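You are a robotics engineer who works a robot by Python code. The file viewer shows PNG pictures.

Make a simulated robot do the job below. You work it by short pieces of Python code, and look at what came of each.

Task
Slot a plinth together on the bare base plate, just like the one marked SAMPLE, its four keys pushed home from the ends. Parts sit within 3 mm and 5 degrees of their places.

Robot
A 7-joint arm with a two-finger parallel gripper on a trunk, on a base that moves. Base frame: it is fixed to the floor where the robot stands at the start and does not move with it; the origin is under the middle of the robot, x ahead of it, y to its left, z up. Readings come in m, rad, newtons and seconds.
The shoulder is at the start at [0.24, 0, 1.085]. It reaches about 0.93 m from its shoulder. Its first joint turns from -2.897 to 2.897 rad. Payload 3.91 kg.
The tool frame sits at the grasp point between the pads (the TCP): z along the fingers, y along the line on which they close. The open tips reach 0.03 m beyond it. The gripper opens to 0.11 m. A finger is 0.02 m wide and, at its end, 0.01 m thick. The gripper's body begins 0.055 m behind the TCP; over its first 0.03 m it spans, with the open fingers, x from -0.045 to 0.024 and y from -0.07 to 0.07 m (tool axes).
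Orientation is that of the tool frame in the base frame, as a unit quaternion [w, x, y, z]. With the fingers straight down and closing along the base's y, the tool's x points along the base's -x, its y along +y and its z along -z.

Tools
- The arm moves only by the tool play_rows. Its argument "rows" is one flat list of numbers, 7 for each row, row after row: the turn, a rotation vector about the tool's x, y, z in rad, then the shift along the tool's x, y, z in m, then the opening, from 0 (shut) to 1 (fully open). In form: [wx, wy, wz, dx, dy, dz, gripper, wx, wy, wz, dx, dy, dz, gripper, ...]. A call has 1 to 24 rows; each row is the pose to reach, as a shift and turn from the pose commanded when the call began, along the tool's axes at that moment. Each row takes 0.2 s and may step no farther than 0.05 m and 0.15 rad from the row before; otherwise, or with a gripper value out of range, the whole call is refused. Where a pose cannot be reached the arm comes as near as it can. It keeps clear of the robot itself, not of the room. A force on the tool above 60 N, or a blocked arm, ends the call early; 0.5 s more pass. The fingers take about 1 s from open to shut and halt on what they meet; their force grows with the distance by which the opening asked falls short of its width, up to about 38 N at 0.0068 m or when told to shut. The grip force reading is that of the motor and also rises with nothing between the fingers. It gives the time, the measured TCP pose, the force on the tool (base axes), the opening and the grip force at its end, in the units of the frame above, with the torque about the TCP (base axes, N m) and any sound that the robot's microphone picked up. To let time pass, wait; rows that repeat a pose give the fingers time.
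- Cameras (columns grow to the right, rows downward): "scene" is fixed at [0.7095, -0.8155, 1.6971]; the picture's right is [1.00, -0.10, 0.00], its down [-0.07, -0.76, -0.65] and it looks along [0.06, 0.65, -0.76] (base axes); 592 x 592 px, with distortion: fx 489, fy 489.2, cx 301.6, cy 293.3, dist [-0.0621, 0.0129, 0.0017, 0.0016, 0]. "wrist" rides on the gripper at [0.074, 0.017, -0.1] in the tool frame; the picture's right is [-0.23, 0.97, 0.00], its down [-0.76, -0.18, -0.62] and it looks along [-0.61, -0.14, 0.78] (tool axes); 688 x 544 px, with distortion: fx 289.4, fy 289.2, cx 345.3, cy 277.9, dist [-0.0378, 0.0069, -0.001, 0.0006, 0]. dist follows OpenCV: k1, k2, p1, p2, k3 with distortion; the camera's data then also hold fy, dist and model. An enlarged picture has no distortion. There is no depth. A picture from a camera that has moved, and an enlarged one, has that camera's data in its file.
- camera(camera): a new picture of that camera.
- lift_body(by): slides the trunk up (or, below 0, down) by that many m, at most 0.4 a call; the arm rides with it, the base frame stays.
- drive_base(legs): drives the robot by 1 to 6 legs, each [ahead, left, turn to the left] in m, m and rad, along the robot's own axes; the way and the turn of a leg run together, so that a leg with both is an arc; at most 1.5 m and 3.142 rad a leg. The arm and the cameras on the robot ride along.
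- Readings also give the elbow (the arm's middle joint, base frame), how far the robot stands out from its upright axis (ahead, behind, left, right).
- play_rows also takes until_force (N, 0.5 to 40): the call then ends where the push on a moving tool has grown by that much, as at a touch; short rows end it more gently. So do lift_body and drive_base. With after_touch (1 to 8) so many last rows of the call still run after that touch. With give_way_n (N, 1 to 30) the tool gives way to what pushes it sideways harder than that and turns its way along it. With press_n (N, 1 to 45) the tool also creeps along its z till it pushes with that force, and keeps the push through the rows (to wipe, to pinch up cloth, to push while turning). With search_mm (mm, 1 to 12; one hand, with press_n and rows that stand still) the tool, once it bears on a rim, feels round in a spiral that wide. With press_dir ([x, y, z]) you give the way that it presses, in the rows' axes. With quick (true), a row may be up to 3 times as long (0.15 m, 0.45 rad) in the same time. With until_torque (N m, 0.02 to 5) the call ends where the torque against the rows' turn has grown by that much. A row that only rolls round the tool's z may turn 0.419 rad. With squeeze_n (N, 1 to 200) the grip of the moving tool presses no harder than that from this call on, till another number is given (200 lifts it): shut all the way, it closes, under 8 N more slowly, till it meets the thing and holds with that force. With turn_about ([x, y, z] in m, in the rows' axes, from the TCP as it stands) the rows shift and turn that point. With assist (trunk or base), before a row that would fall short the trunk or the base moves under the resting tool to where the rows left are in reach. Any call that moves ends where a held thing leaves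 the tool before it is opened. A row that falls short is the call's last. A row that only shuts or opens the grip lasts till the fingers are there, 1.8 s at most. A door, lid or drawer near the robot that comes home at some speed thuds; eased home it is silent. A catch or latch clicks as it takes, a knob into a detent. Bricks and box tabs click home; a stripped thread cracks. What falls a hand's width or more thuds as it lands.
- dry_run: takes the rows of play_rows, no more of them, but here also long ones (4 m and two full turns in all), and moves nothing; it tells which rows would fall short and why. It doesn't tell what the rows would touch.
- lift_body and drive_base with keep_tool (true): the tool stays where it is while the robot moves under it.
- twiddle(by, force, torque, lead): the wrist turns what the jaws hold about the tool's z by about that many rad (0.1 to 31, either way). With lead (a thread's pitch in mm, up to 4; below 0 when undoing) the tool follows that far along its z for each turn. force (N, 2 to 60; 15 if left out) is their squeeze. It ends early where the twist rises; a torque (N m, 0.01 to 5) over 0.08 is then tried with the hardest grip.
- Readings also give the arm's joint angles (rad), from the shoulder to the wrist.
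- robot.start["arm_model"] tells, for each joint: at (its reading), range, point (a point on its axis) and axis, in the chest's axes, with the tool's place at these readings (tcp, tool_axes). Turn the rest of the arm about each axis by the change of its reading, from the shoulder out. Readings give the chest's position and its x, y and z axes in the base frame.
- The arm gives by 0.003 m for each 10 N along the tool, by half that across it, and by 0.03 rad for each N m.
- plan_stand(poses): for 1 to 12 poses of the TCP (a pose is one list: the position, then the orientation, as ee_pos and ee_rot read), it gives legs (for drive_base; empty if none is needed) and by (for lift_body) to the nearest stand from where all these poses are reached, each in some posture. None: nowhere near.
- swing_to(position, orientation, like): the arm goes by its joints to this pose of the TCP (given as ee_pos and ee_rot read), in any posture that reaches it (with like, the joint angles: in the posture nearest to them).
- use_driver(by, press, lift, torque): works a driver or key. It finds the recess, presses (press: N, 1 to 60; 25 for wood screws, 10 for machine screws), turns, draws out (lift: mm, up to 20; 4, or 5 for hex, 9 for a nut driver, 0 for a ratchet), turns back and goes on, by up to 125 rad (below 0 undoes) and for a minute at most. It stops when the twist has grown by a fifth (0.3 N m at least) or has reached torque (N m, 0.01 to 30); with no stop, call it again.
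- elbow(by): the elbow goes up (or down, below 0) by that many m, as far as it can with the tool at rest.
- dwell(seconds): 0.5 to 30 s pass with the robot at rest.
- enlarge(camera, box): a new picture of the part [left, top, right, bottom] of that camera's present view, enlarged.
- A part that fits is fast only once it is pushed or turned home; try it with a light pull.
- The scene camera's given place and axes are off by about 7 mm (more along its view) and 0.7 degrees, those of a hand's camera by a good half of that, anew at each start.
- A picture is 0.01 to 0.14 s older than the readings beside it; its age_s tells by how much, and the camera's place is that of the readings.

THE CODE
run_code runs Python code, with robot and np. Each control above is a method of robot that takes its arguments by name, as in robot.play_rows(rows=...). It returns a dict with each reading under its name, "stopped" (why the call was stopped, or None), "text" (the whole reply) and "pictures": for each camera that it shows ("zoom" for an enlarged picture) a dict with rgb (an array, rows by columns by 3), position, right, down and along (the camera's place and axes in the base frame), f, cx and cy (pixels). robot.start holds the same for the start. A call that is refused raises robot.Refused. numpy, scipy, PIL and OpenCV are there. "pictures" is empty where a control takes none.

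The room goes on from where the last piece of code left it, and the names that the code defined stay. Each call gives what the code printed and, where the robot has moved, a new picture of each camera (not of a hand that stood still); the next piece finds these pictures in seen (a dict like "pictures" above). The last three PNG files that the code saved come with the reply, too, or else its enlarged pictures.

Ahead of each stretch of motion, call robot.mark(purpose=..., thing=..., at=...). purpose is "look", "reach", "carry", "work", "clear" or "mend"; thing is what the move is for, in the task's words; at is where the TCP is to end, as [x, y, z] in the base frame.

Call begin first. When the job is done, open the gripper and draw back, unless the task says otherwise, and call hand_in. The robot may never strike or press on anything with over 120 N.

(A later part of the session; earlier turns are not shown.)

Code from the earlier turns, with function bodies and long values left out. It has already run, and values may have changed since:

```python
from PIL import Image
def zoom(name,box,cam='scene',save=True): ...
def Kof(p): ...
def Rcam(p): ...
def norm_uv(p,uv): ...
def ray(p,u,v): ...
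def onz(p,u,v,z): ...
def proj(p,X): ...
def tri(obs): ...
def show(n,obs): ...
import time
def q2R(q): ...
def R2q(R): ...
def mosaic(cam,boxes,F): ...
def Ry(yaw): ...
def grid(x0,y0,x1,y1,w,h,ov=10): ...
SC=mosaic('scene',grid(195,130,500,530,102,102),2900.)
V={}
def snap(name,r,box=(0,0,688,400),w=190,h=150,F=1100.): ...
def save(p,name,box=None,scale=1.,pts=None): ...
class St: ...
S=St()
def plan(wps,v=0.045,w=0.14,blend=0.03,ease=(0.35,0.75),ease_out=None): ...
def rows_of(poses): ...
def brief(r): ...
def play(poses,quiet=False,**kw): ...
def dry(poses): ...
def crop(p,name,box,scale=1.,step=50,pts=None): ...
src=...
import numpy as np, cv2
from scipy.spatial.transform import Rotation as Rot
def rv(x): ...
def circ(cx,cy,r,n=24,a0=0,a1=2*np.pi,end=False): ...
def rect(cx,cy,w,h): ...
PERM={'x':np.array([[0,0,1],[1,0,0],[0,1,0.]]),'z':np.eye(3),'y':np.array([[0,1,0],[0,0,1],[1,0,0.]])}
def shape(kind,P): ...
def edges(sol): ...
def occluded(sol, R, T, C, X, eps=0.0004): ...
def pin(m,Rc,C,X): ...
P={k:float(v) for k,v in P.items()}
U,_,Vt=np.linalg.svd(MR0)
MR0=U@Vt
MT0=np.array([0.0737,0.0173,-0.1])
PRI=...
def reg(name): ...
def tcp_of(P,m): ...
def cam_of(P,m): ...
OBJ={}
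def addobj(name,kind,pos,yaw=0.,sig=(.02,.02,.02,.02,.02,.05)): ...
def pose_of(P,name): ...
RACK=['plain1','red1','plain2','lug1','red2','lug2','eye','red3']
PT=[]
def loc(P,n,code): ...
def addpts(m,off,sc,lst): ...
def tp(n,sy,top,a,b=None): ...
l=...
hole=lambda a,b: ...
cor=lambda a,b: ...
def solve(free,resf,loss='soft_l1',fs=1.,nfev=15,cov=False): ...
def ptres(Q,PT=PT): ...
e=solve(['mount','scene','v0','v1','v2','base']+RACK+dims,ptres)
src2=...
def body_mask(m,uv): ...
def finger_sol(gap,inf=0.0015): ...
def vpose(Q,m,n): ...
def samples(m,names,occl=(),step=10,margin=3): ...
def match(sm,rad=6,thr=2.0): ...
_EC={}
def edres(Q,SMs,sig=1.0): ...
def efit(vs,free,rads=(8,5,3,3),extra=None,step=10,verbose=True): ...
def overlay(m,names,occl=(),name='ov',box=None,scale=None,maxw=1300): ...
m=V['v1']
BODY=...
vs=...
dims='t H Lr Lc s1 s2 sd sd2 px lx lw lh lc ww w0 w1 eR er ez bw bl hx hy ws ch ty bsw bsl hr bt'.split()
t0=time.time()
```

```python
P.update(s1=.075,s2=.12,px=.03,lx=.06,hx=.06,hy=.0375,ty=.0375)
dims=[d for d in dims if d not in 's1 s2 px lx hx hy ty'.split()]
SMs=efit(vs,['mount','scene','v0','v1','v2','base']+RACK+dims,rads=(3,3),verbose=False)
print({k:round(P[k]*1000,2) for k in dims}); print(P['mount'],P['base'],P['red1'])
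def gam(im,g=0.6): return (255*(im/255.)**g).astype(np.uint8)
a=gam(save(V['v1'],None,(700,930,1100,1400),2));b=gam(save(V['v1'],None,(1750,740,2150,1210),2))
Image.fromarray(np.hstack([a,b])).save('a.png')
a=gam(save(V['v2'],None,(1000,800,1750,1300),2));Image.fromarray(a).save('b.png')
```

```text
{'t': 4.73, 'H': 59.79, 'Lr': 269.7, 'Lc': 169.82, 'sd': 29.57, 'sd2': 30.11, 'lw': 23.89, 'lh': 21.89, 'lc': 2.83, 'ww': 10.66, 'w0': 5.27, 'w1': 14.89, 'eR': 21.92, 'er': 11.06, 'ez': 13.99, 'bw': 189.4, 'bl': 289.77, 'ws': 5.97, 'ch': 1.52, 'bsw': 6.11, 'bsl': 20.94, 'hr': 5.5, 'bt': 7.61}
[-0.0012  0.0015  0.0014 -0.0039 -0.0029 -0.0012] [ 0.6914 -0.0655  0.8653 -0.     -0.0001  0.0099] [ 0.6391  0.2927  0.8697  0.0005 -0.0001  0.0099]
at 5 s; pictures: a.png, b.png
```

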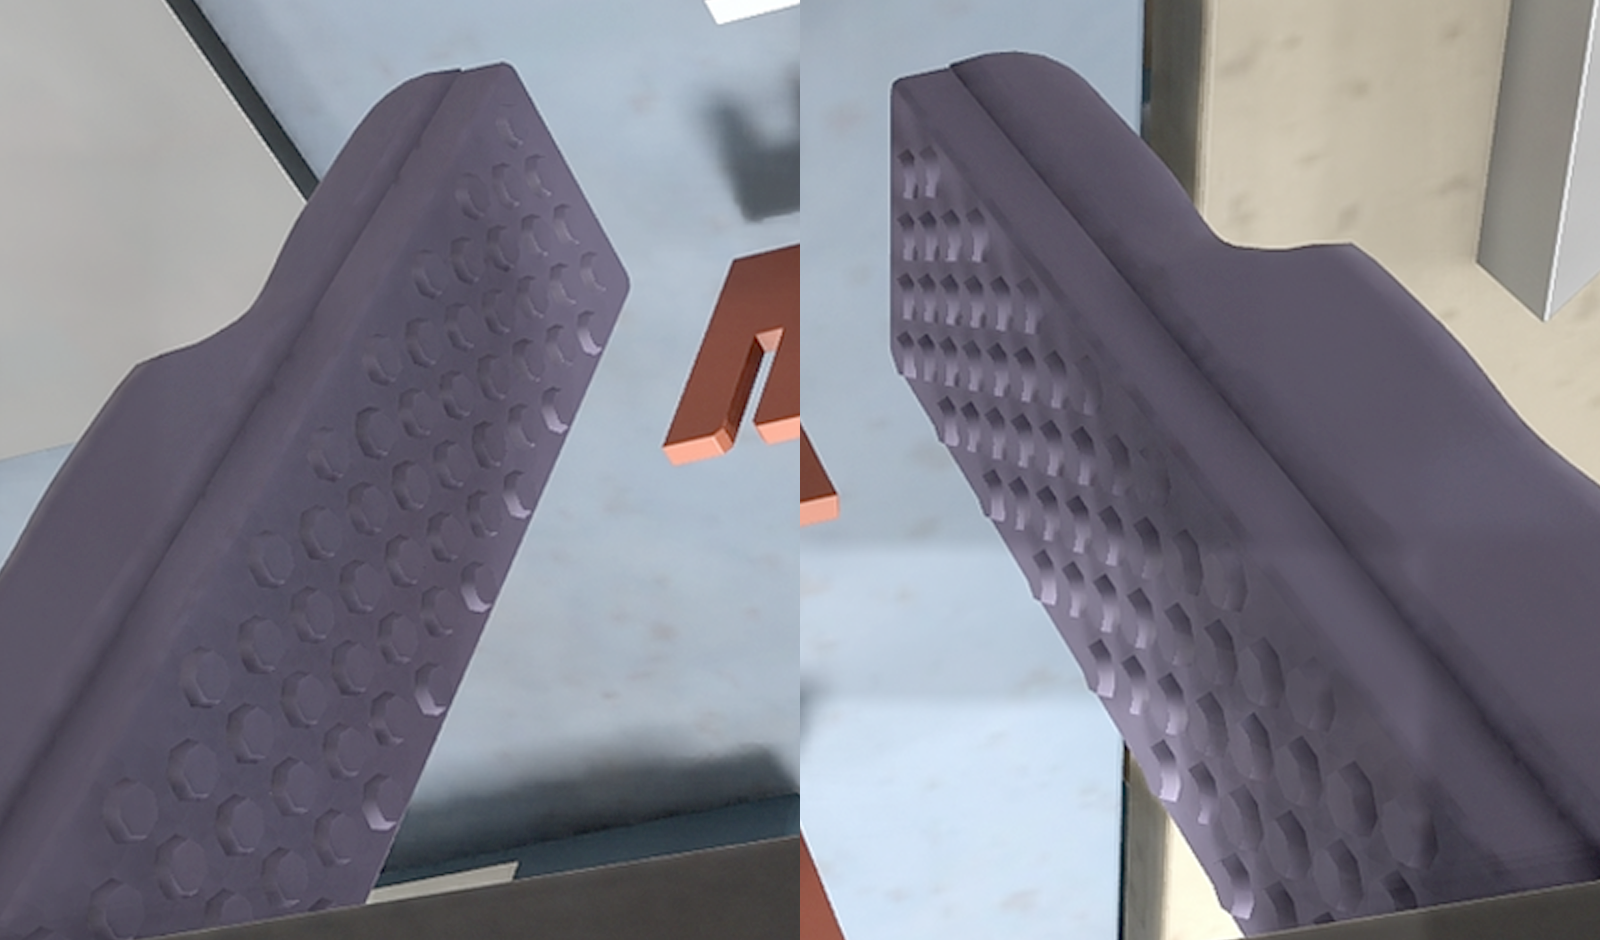

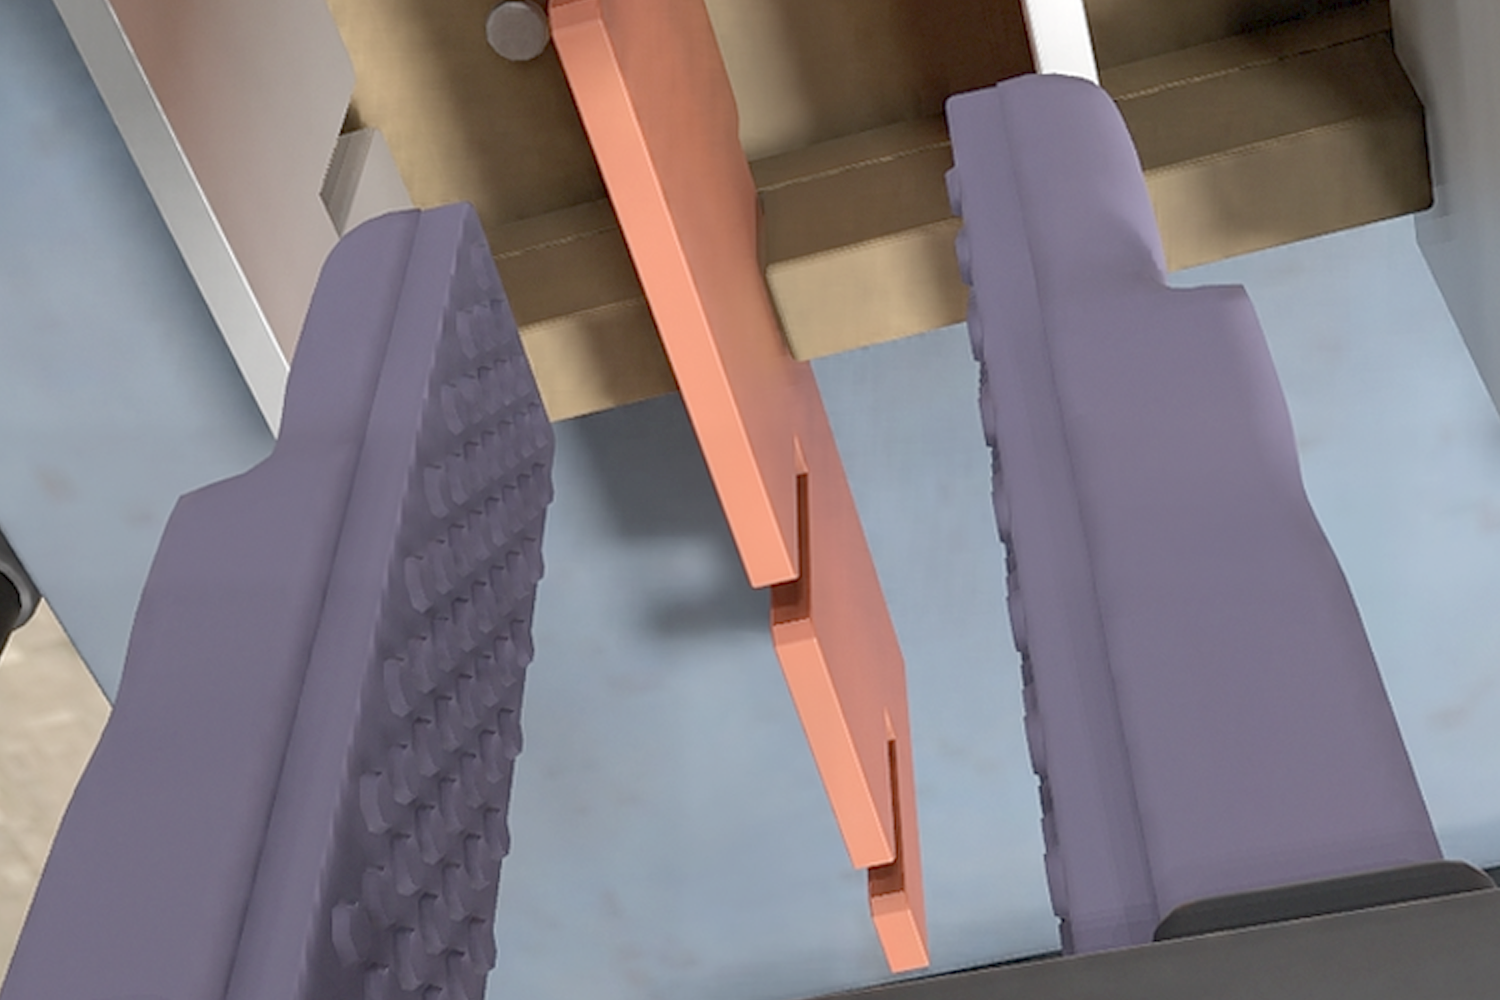

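```python
def px(off,sc,u,v): return np.array([(u+.5)/sc-.5+off[0],(v+.5)/sc-.5+off[1]])
FP=[]
for m,off,s,lst in [(V['v1'],(700,930),-1,{'near':(508,62),'far':(631,285),'notch':(460,70),'sh':(138,365)}),(V['v1'],(1750,740),1,{'near':(93,80),'far':(91,360),'notch':(150,67),'sh':(552,243)}),
  (V['v2'],(1000,800),-1,{'near':(470,202),'far':(555,440),'notch':(420,210),'sh':(181,496)}),(V['v2'],(1000,800),1,{'near':(947,98),'notch':(997,85),'sh':(1243,285)})]:
    for k,uv in lst.items(): FP.append((m,s,k,px(off,2,*uv)))
P['f_near']=np.array([.01,0,.03]);P['f_far']=np.array([-.01,0,.03]);P['f_notch']=np.array([.01,.003,.03]);P['f_sh']=np.array([.01,.016,.01]);P['f_d']=np.zeros(2)
for k in('near','far','notch','sh'): PRI['f_'+k]=(P['f_'+k].copy(),np.ones(3)*.02)
PRI['f_d']=(np.zeros(2),np.array([.01,.02]))
def fres(Q):
    d=Q['mount'];Rc=rv(d[3:])@MR0;C=MT0+d[:3];out=[]
    for m,s,k,uv in FP:
        f=Q['f_'+k];X=rv([0,0,Q['f_d'][1]])@np.array([f[0],s*(m['gap']/2+f[1]),f[2]])+[0,Q['f_d'][0],0]
        out.append(pin(m,Rc,C,X[None])[0]-uv)
    return np.concatenate(out)
e=solve(['f_near','f_far','f_notch','f_sh','f_d'],fres)
print(np.round(e,1))
for k in ['f_near','f_far','f_notch','f_sh','f_d']: print(k,P[k]*1000,S.sd[k]*1000)
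```

```text
[-0.1 -0.1  0.1  0.2 -0.1  0.1 -0.2 -0.4  0.1  0.1  0.1 -1.6  0.  -0.6 -0.4  0.5  0.  -0.4  0.4  0.8  0.3 -0.1 -0.4  0.2  0.1  0.4  0.2  0.5  0.  -0.1]
f_near [10.4546  0.6788 30.6632] [0.1758 0.113  0.3508]
f_far [-8.7513  0.5367 30.4351] [0.41   0.2438 0.6424]
f_notch [10.7851  3.9034 30.2552] [0.1748 0.1201 0.3492]
f_sh [10.7293 14.3311  1.491 ] [0.1507 0.1234 0.2362]
f_d [0.5369 1.8487] [0.0415 0.7832]
at 5 s; pictures: none, as the robot has not moved
```

```python
P['f_d']=np.zeros(2)
def fext(Q): return np.r_[fres(Q)/0.7,(Q['f_near'][0]+Q['f_far'][0])/0.0003,(Q['f_near'][2]-.03)/.0004,(Q['f_far'][2]-Q['f_near'][2])/.0002,(Q['f_far'][1]-Q['f_near'][1])/.0001]
FF=['f_near','f_far','f_notch','f_sh']
SMs=efit(vs,['mount','scene','v0','v1','v2','base']+RACK+dims+FF,rads=(3,3),verbose=False,extra=fext)
for k in ['mount','scene','v0','v1','v2','base']+RACK+FF: print(k,P[k],S.sd[k])
def sray(m,u,v):
    Rc,C=cam_of(P,m);d=Rc@np.array([(u-m['cx'])/m['f'],(v-m['cy'])/m['f'],1]);return C,d/np.linalg.norm(d)
def sonz(m,u,v,z):
    C,d=sray(m,u,v);return C+d*(z-C[2])/d[2]
def stri(obs):
    A=np.zeros((3,3));b=np.zeros(3);rs=[]
    for p,u,v in obs:
        o,d=sray(p,u,v);Pm=np.eye(3)-np.outer(d,d);A+=Pm;b+=Pm@o;rs.append((o,Pm))
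    X=np.linalg.solve(A,b);return X,np.round([1000*np.linalg.norm(Pm@(X-o)) for o,Pm in rs],2)
s=1/.45
print(stri([(SC,332*2,820*2),(V['v0'],123*s,630*s)]),stri([(SC,348*2,933*2),(V['v0'],72*s,641*s)]))
print(stri([(SC,465*2,805*2),(V['v0'],183*s,671*s),(V['v1'],51*s,621*s)]),stri([(SC,489*2,917*2),(V['v0'],134*s,679*s)]))
for a,b in [((580,683),(120,686)),((603,765),(78,694)),((628,855),(38,702))]: print(stri([(SC,a[0]*2,a[1]*2),(V['v1'],b[0]*s,b[1]*s)]))
save(SC,'a',(1000,370,1800,1130),1.5)
```

```text
mount [-0.0013  0.0008  0.0008 -0.0039 -0.0029 -0.0025] [0.0006 0.0002 0.0005 0.0009 0.0011 0.0008]
scene [-0.0075 -0.0086  0.0103  0.0051 -0.0092  0.0162] [0.0016 0.001  0.0014 0.001  0.0011 0.0011]
v0 [ 0.0002  0.0003  0.0005 -0.0005  0.0007  0.0003] [0.0005 0.0005 0.0004 0.0009 0.001  0.0009]
v1 [-0.0006  0.     -0.0001  0.0009  0.     -0.0009] [0.0005 0.0005 0.0004 0.0008 0.001  0.0009]
v2 [ 0.0004 -0.0003 -0.0005 -0.0009  0.0003  0.0006] [0.0006 0.0006 0.0004 0.0011 0.001  0.0009]
base [ 0.6917 -0.0658  0.8659  0.     -0.0001  0.0112] [0.0007 0.0005 0.0007 0.0004 0.0005 0.0012]
plain1 [ 0.5969  0.2906  0.8703 -0.0002  0.0012  0.0111] [0.0006 0.0005 0.0006 0.0011 0.0011 0.0012]
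red1 [ 0.6389  0.2924  0.8703  0.0004 -0.0001  0.0111] [0.0006 0.0005 0.0006 0.0008 0.001  0.0011]
plain2 [ 0.6813  0.294   0.8702 -0.0004 -0.0062  0.0105] [0.0006 0.0005 0.0006 0.0013 0.0012 0.0012]
lug1 [ 0.7228  0.2958  0.8702 -0.0002  0.0019  0.0112] [0.0006 0.0005 0.0006 0.0009 0.0011 0.0012]
red2 [ 0.7648  0.2975  0.8702 -0.0002  0.0013  0.011 ] [0.0006 0.0005 0.0006 0.0008 0.0013 0.0012]
lug2 [0.8067 0.2993 0.8702 0.0006 0.0011 0.0119] [0.0006 0.0005 0.0007 0.0009 0.0014 0.0013]
eye [0.8487 0.301  0.8702 0.0006 0.0014 0.0115] [0.0006 0.0006 0.0007 0.001  0.0022 0.0014]
red3 [ 0.8908  0.3027  0.8702  0.0004 -0.0008  0.0111] [0.0006 0.0006 0.0007 0.001  0.0021 0.0013]
f_near [0.0104 0.0007 0.03  ] [0.0006 0.0001 0.0004]
f_far [-0.0088  0.0006  0.03  ] [0.0006 0.0001 0.0004]
f_notch [0.0108 0.0039 0.0296] [0.0006 0.0001 0.0005]
f_sh [0.0107 0.0143 0.0009] [0.0006 0.0001 0.0005]
(array([ 0.7498, -0.3862,  0.8856]), array([0.02, 0.02])) (array([ 0.753 , -0.4611,  0.886 ]), array([0.02, 0.02]))
(array([ 0.8349, -0.382 ,  0.8861]), array([0.52, 0.97, 0.47])) (array([ 0.8378, -0.4575,  0.8857]), array([0.29, 0.29]))
(array([ 0.9125, -0.3257,  0.9297]), array([0.8, 0.8]))
(array([ 0.9146, -0.3859,  0.9302]), array([0.86, 0.86]))
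(array([ 0.9171, -0.446 ,  0.9305]), array([0.52, 0.52]))
at 5 s; pictures: a.png
```

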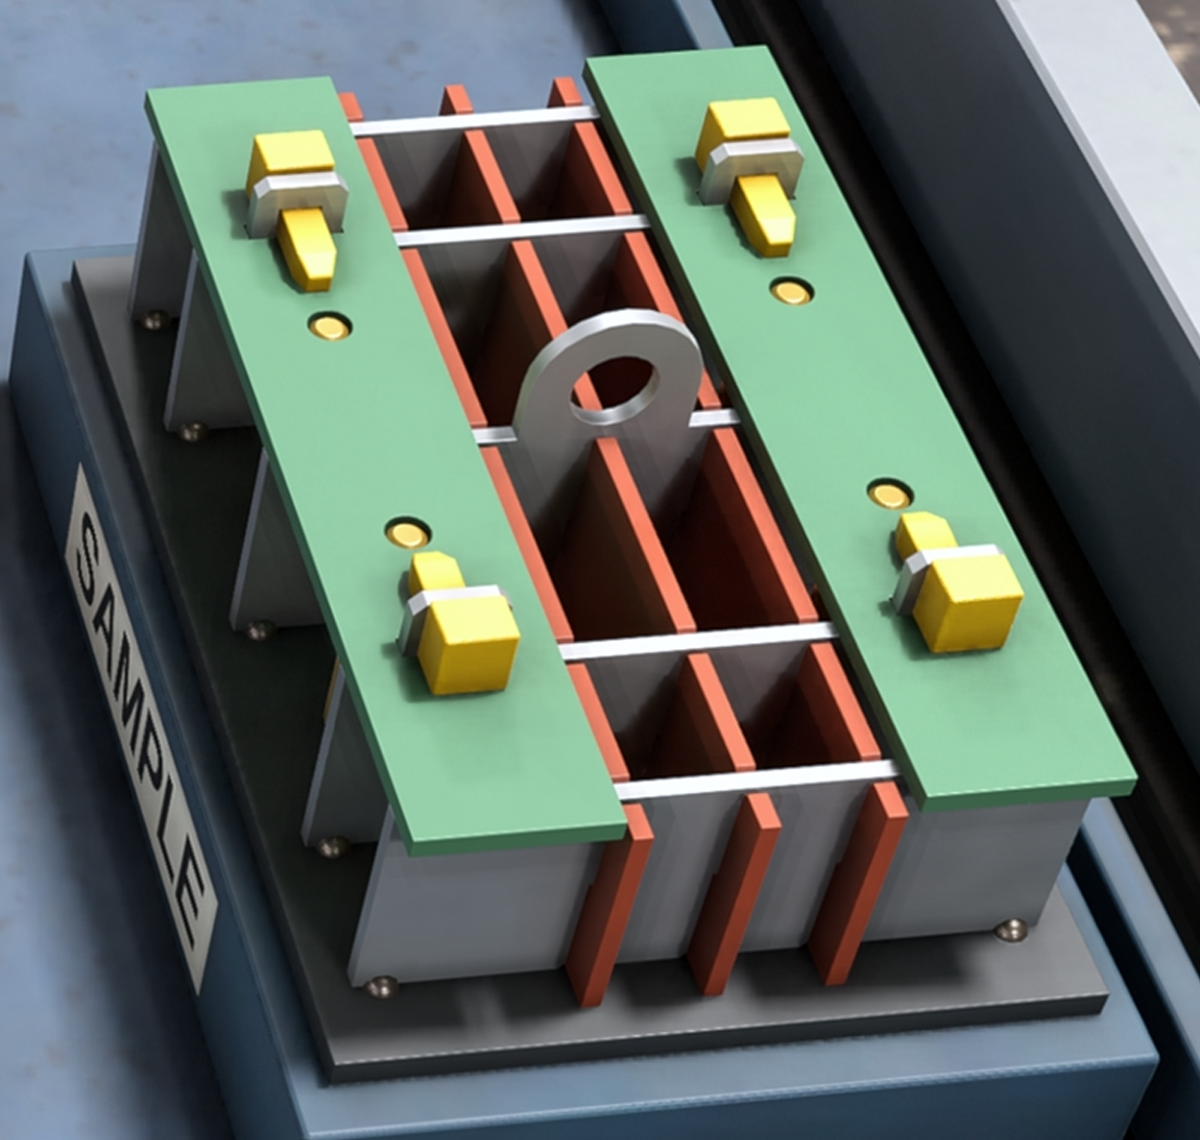

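```python
def offs(m):
    R,p=tcp_of(P,m);S.dp=p-S.p;S.dR=R@S.R.T
    print('offset mm',np.round(S.dp*1000,2),'mrad',np.round(Rot.from_matrix(S.dR).as_rotvec()*1000,1))
def aim(p,R,g=None,v=None): return (np.array(p,float)-S.dp,S.dR.T@R,g,v)
def yaw_of(n):
    R,_=pose_of(P,n);return np.arctan2(R[1,0],R[0,0])
def grip(g,**kw): return play([(S.p.copy(),S.R.copy(),g/0.11)],**kw)
offs(V['v2'])
R,T=pose_of(P,'red1');yw=yaw_of('red1');RG=Ry(-np.pi/2+yw)
G=T+R@[0,0,0.065]
robot.mark(purpose='reach',thing='long red rib in the rack',at=list(G))
ps=plan([aim(G+[0,0,0.045],RG,0.024),aim(G,RG,0.024,0.025)],blend=0.015)
print(len(ps))
r=play(ps)
m=snap('g1',r);reg('g1')
SMs=efit([(m,RACK,['rack'])],['g1'],rads=(16,10,5,3))
print(P['g1']);offs(m)
Rt,pt=tcp_of(P,m);print('rib in tool',Rt.T@(T-pt)*1000, Rot.from_matrix(RG.T@Rt).as_rotvec()*1000)
overlay(m,RACK,['rack'],'a')
```

```text
offset mm [-1.08 -1.02  0.22] mrad [-3.3  0.7 -4.4]
5
t=6.7 ee=[0.6385, 0.2926, 0.9347] rot=[0.0, 0.693, 0.721, 0.001] F=[-0.6, -0.3, 0.8] T=[0.01, -0.02, 0.0] gap=0.0237 gf=0.1 q=[0.494, 1.841, -1.524, 2.292, -1.337, 1.424, 0.176] elbow=[0.6816, -0.0642, 1.185] stopped=None | cmd [0.64   0.2934 0.9351] d(mm) [-1.5 -0.8 -0.4] {"joints allow a turn about the tool's z of": [2.793, -3.142]}
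g1 plain1 166/181 0.18 | red1 313/329 0.31 | plain2 162/181 1.21 | lug1 437/449 0.45 | red2 169/187 0.60 | lug2 81/81 0.13
[-0.0001 -0.0001 -0.0004 -0.0002  0.0006  0.0005]
offset mm [-1.76 -1.18 -0.78] mrad [-0.5  1.3 -5.9]
rib in tool [-0.0209  0.7274 64.0012] [0.5128 2.8481 1.4458]
a box [492, 0, 2753, 1350] scale 0.575
at 7 s; pictures: scene, wrist, a.png
```

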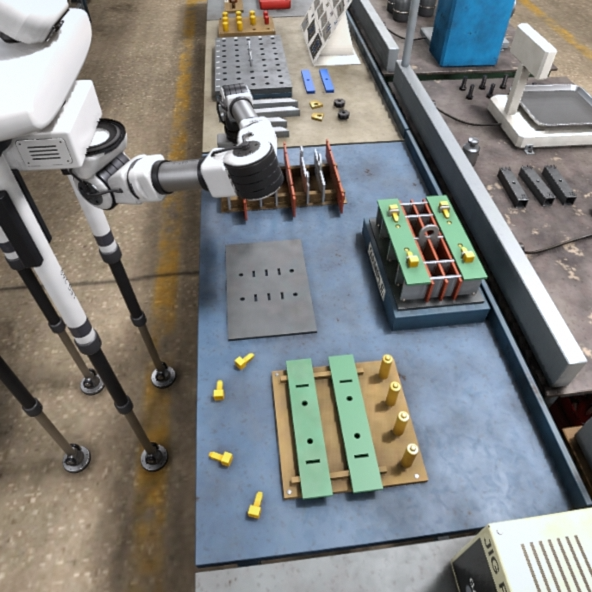

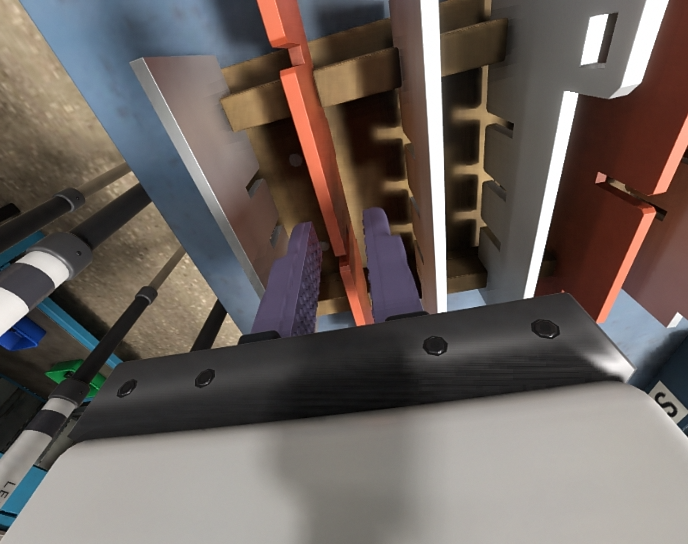

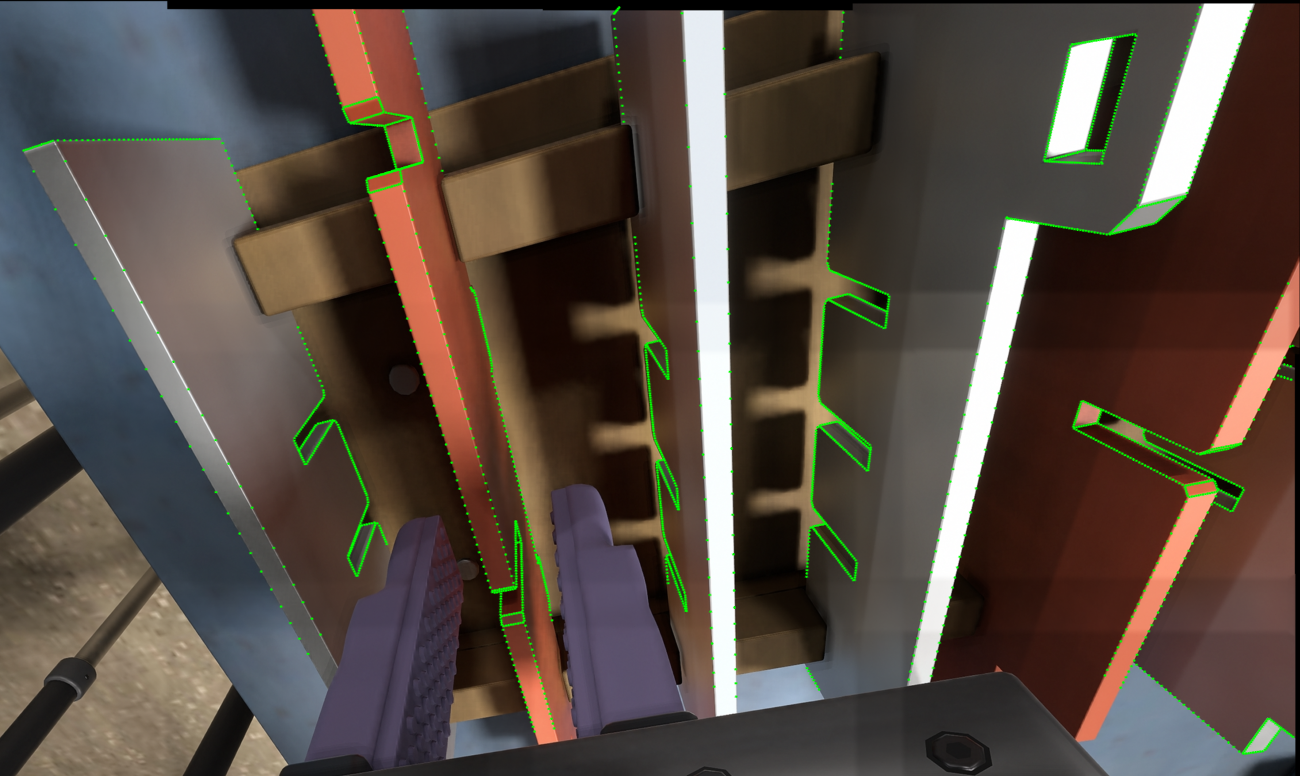

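```python
r=grip(0.0)
assert 0.001<r['finger_gap']<0.007
Rb,Tb=pose_of(P,'base');yb=yaw_of('base');RB=Ry(-np.pi/2+yb)
D=Tb+Rb@[-0.03,0,0.064]
robot.mark(purpose='carry',thing='long red rib',at=list(D))
up=S.p+S.dp+[0,0,0.06]
ps=plan([aim(up,RG,0,0.03),aim(D+[0,0,0.06],RB,0),aim(D+[0,0,0.017],RB,0,0.025)],blend=[0.022,0.04])
print(len(ps))
r=play(ps)
m=snap('h1',r);reg('h1')
save(m,'a',scale=.45)
```

```text
t=7.4 ee=[0.6387, 0.2926, 0.9347] rot=[0.0, 0.692, 0.722, 0.001] F=[0.0, 0.0, -0.3] T=[0.03, 0.02, 0.06] gap=0.0049 gf=38.0 q=[0.494, 1.841, -1.524, 2.292, -1.339, 1.424, 0.176] elbow=[0.6816, -0.0642, 1.185] stopped=None | cmd [0.64   0.2934 0.9351] d(mm) [-1.3 -0.8 -0.4] {'mean force': [0.69, 0.12, -0.11], "joints allow a turn about the tool's z of": [2.793, -3.142]}
14
t=10.8 ee=[0.6609, -0.0659, 0.9492] rot=[0.0, 0.693, 0.721, 0.0] F=[0.3, 0.2, -5.4] T=[0.01, -0.02, 0.0] gap=0.0049 gf=38.3 q=[1.614, 1.67, -1.386, 2.367, -1.37, 1.628, -0.846] elbow=[0.3769, -0.2936, 1.1285] stopped=None | cmd [ 0.6635 -0.0659  0.9477] d(mm) [-2.6 -0.   1.5] {"joints allow a turn about the tool's z of": [2.618, -2.094]}
at 11 s; pictures: scene, wrist, a.png
```

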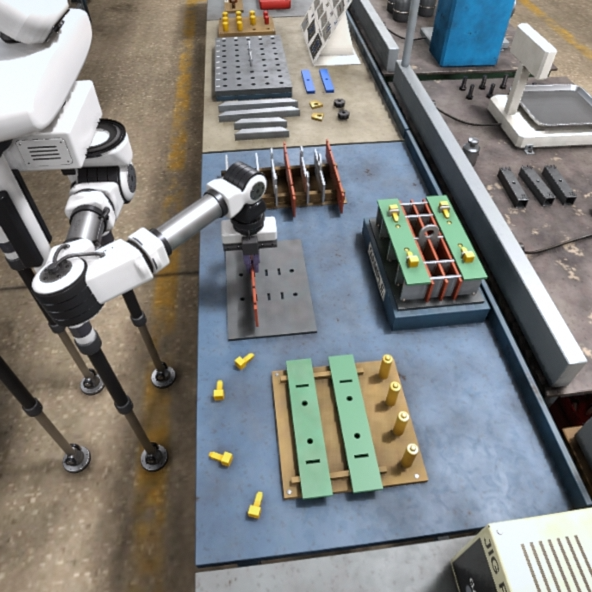

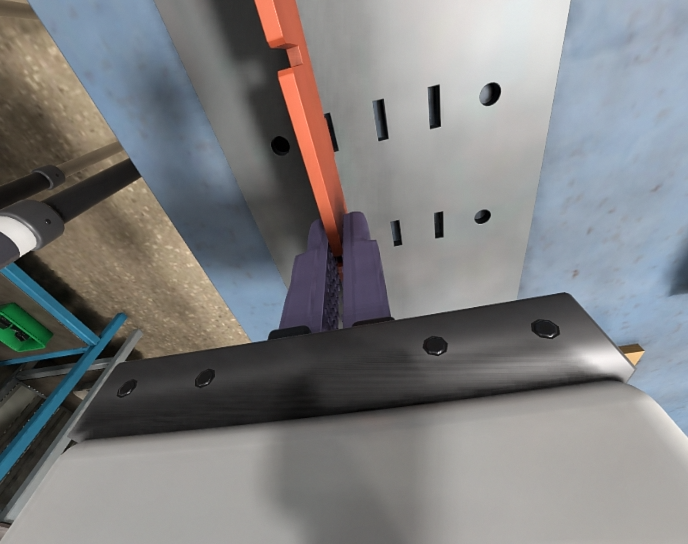

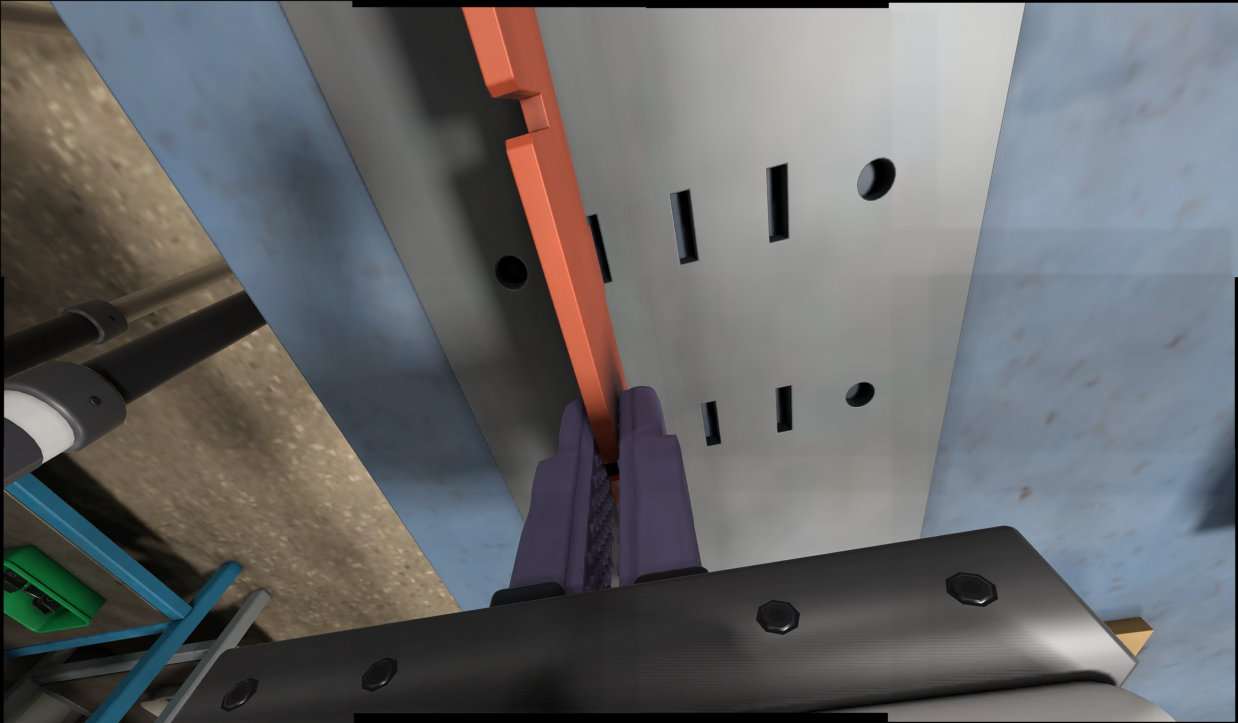

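```python
def inhand(n,m,R0,T0,sig=(.002,.0005,.002,.005,.02,.005)):
    k=n+'@'+m['name'];OBJ[k]=dict(kind=OBJ[n]['kind'],R0=np.array(R0,float),hand=True);P[k]=np.r_[T0,0,0,0].astype(float);PRI[k]=(P[k].copy(),np.array(sig));return k
def ssnap(name,box,F=2900.):
    s=mosaic('scene',grid(*box,102,102),F);s['name']='scene_'+name;V[s['name']]=s;return s
RH=np.array([[0,1,0],[1,0,0],[0,0,-1.]])
def relbase(R,T):
    Rb,Tb=pose_of(P,'base');return Rb.T@R,Rb.T@(T-Tb)
k=inhand('red1',m,RH,[0,0,0.064])
SMs=efit([(m,['base'],['red1'])],['h1'],rads=(20,12,6,3))
P.update(tw=.02,td=.006,tc=.0015)
SMs=efit([(m,['base','red1'],[])],['h1',k],rads=(10,6,3,3))
print(P['h1'],P[k],S.sd[k]);offs(m)
Rr,Tr=relbase(*vpose(P,m,'red1'));print('rel base mm',Tr*1000,Rot.from_matrix(Rr).as_rotvec()*1000)
overlay(m,['base','red1'],[],'a',box=(1000,0,1700,1100))
sc=ssnap('h1',(215,235,317,337))
Rw,Tw=vpose(P,m,'red1');addobj('red1@scene_h1','red',Tw);OBJ['red1@scene_h1']['R0']=Rw
overlay(sc,['base','red1'],[],'b',scale=2)
save(m,'c',(1200,380,1500,700),3)
```

```text
h1 base 300/325 0.30
h1 base 299/325 0.31 | red1 212/214 0.22
[ 0.0001 -0.0001 -0.0006  0.0001 -0.0002  0.0015] [-0.0004 -0.      0.0642 -0.0025 -0.0099 -0.0003] [0.0001 0.0001 0.0005 0.0008 0.0021 0.0006]
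offset mm [-2.83 -0.54  0.91] mrad [-1.   1.6 -4.4]
rel base mm [-31.0838   0.2991  18.4893] [-10.4071  -2.0975   1.8155]
a box [1000, 0, 1700, 1100] scale 1.0
b box [21, 0, 606, 606] scale 2
at 11 s; pictures: a.png, b.png, c.png
```

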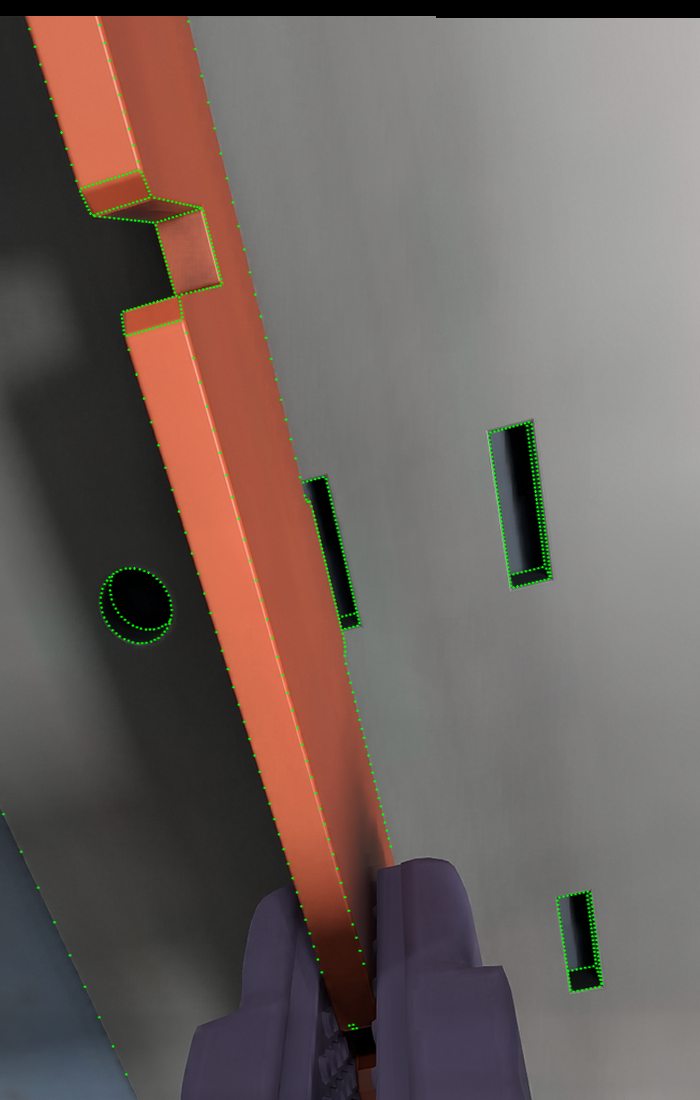

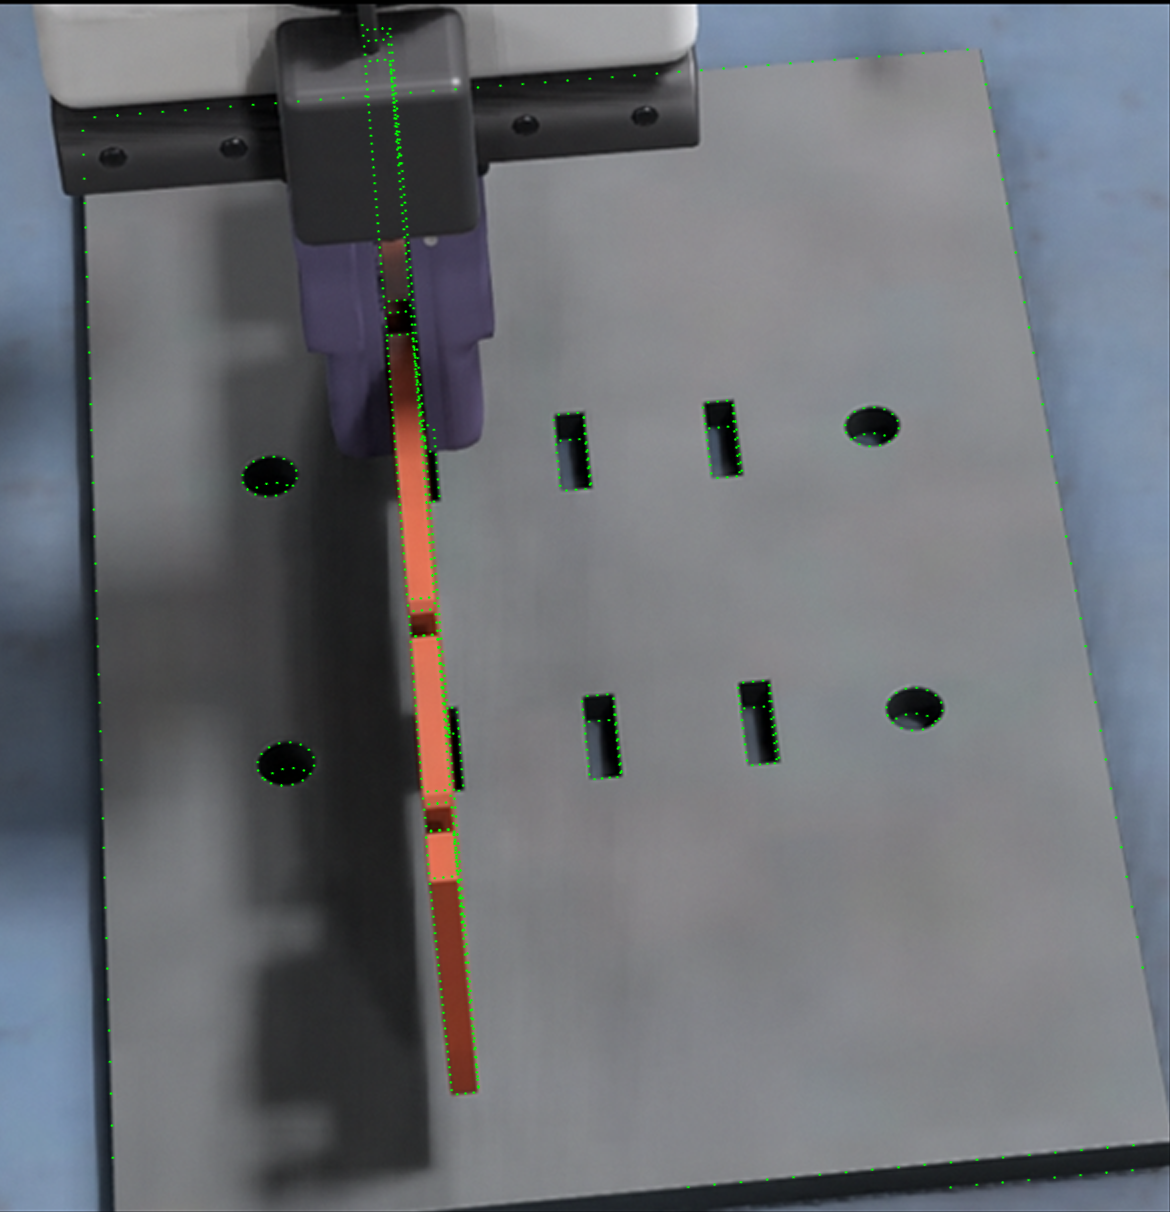

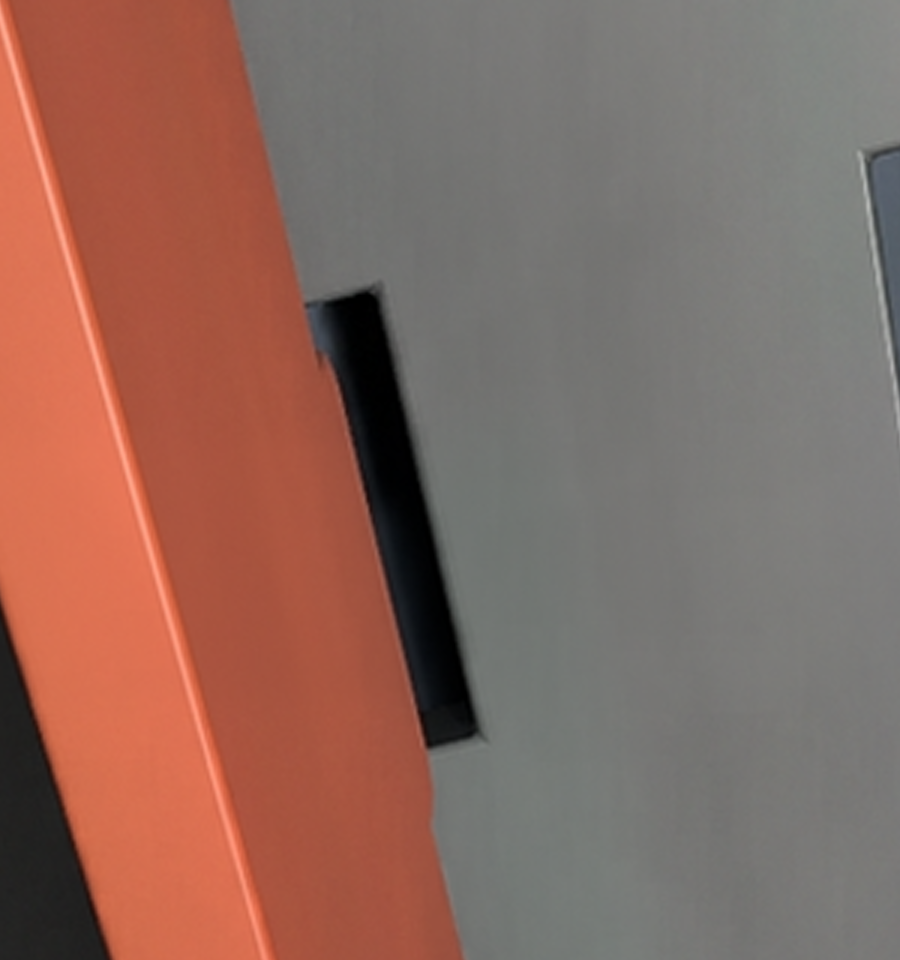

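```python
src3=r'''
def vpose(Q,m,n):
    mm=m.get('link',m)
    key=n+'@'+mm['name']
    if key in OBJ and OBJ[key].get('hand'):
        R,p=tcp_of(Q,mm);a,b=pose_of(Q,key);return R@a,p+R@b
    if n=='hand': return tcp_of(Q,mm)
    return pose_of(Q,n)
'''
exec(src3)
del OBJ['red1@scene_h1']
def sethand(gap):
    OBJ['hand']=dict(kind='handd',sol=finger_sol(gap)+[([rect(-.01,0,.072,.145)],-.13,-.053,'z'),([rect(0,0,.12,.12)],-.3,-.085,'z')])
sc['link']=m;sethand(m['gap'])
SMs=efit([(m,['base','red1'],[]),(sc,['red1'],['hand'])],['h1',k],rads=(3,3))
def place_pose(m,n,Rt,Tt):
    # actual TCP pose that puts held part n at Rt,Tt
    a,b=pose_of(P,n+'@'+m['name']);R=Rt@a.T;return Tt-R@b,R
def rel(m,n,R0=np.eye(3)):
    Rr,Tr=relbase(*vpose(P,m,n));print(n,'rel base mm',np.round(Tr*1000,2),'mrad',np.round(Rot.from_matrix(Rr@R0.T).as_rotvec()*1000,1))
rel(m,'red1');offs(m)
Rb,Tb=pose_of(P,'base')
p1,R1=place_pose(m,'red1',Rb,Tb+Rb@[-.03,0,0])
ps=plan([aim(p1+[0,0,.011],R1,0,0.005),aim(p1+[0,0,-.002],R1,0,0.003)],blend=0,ease=(),ease_out=(0.6,))
print(len(ps))
r=play(ps,until_force=7)
print(r['text'])
m=snap('i1',r,box=(190,0,550,290));reg('i1')
k=inhand('red1',m,RH,P['red1@h1'][:3]);P[k]=P['red1@h1'].copy()
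SMs=efit([(m,['base'],['red1'])],['i1'],rads=(20,12,6,3))
SMs=efit([(m,['base','red1'],[])],['i1',k],rads=(10,6,3,3))
rel(m,'red1');print(P[k])
overlay(m,['base','red1'],[],'a')
```

```text
h1 base 299/325 0.32 | red1 212/214 0.21
scene_h1 red1 58/136 0.44
red1 rel base mm [-31.1    0.42  18.31] mrad [-7.9 -1.7  1.4]
offset mm [-2.79 -0.55  0.93] mrad [-0.9  2.  -4.4]
7
t=12.5 ee=[0.6626, -0.068, 0.9306] rot=[-0.001, 0.692, 0.722, 0.001] F=[-0.7, 0.7, 0.7] T=[-0.03, 0.03, 0.05] gap=0.0049 gf=38.1 q=[1.616, 1.646, -1.436, 2.372, -1.419, 1.606, -0.852] elbow=[0.3771, -0.2923, 1.1196] stopped=None | cmd [ 0.6648 -0.0667  0.9274] d(mm) [-2.2 -1.3  3.2] {"joints allow a turn about the tool's z of": [3.665, -2.094]}
time_s: 12.5
ee_pos: [0.6626, -0.068, 0.9306]
ee_rot: [-0.001, 0.692, 0.722, 0.001]
contact_force: [-0.7, 0.7, 0.7]
torque: [-0.03, 0.03, 0.05]
finger_gap: 0.0049
finger_force: 38.1
joint angles: [1.616, 1.646, -1.436, 2.372, -1.419, 1.606, -0.852]
elbow: [0.3771, -0.2923, 1.1196]
joints allow a turn about the tool's z of: [3.665, -2.094]
trunk travel left (down, up): [-0.6, 0.082]
robot x, y, heading: [0.1231, 0.0722, 0.002]
stands out: [0.6, 0.34, 0.34, 0.43]
chest position: [0.2596, 0.0691, 1.0858]
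chest axes: [[1.0, -0.0022, 0.0], [0.0022, 1.0, 0.0], [0.0, 0.0, 1.0]]
i1 base 302/318 0.40
i1 base 302/318 0.39 | red1 179/185 0.16
red1 rel base mm [-29.62  -0.5    0.35] mrad [-7.9 -1.7  3. ]
[-0.0004 -0.      0.0639 -0.0013 -0.0113 -0.0012]
a box [0, 0, 1442, 1144] scale 0.902
at 13 s; pictures: scene, wrist, a.png
```

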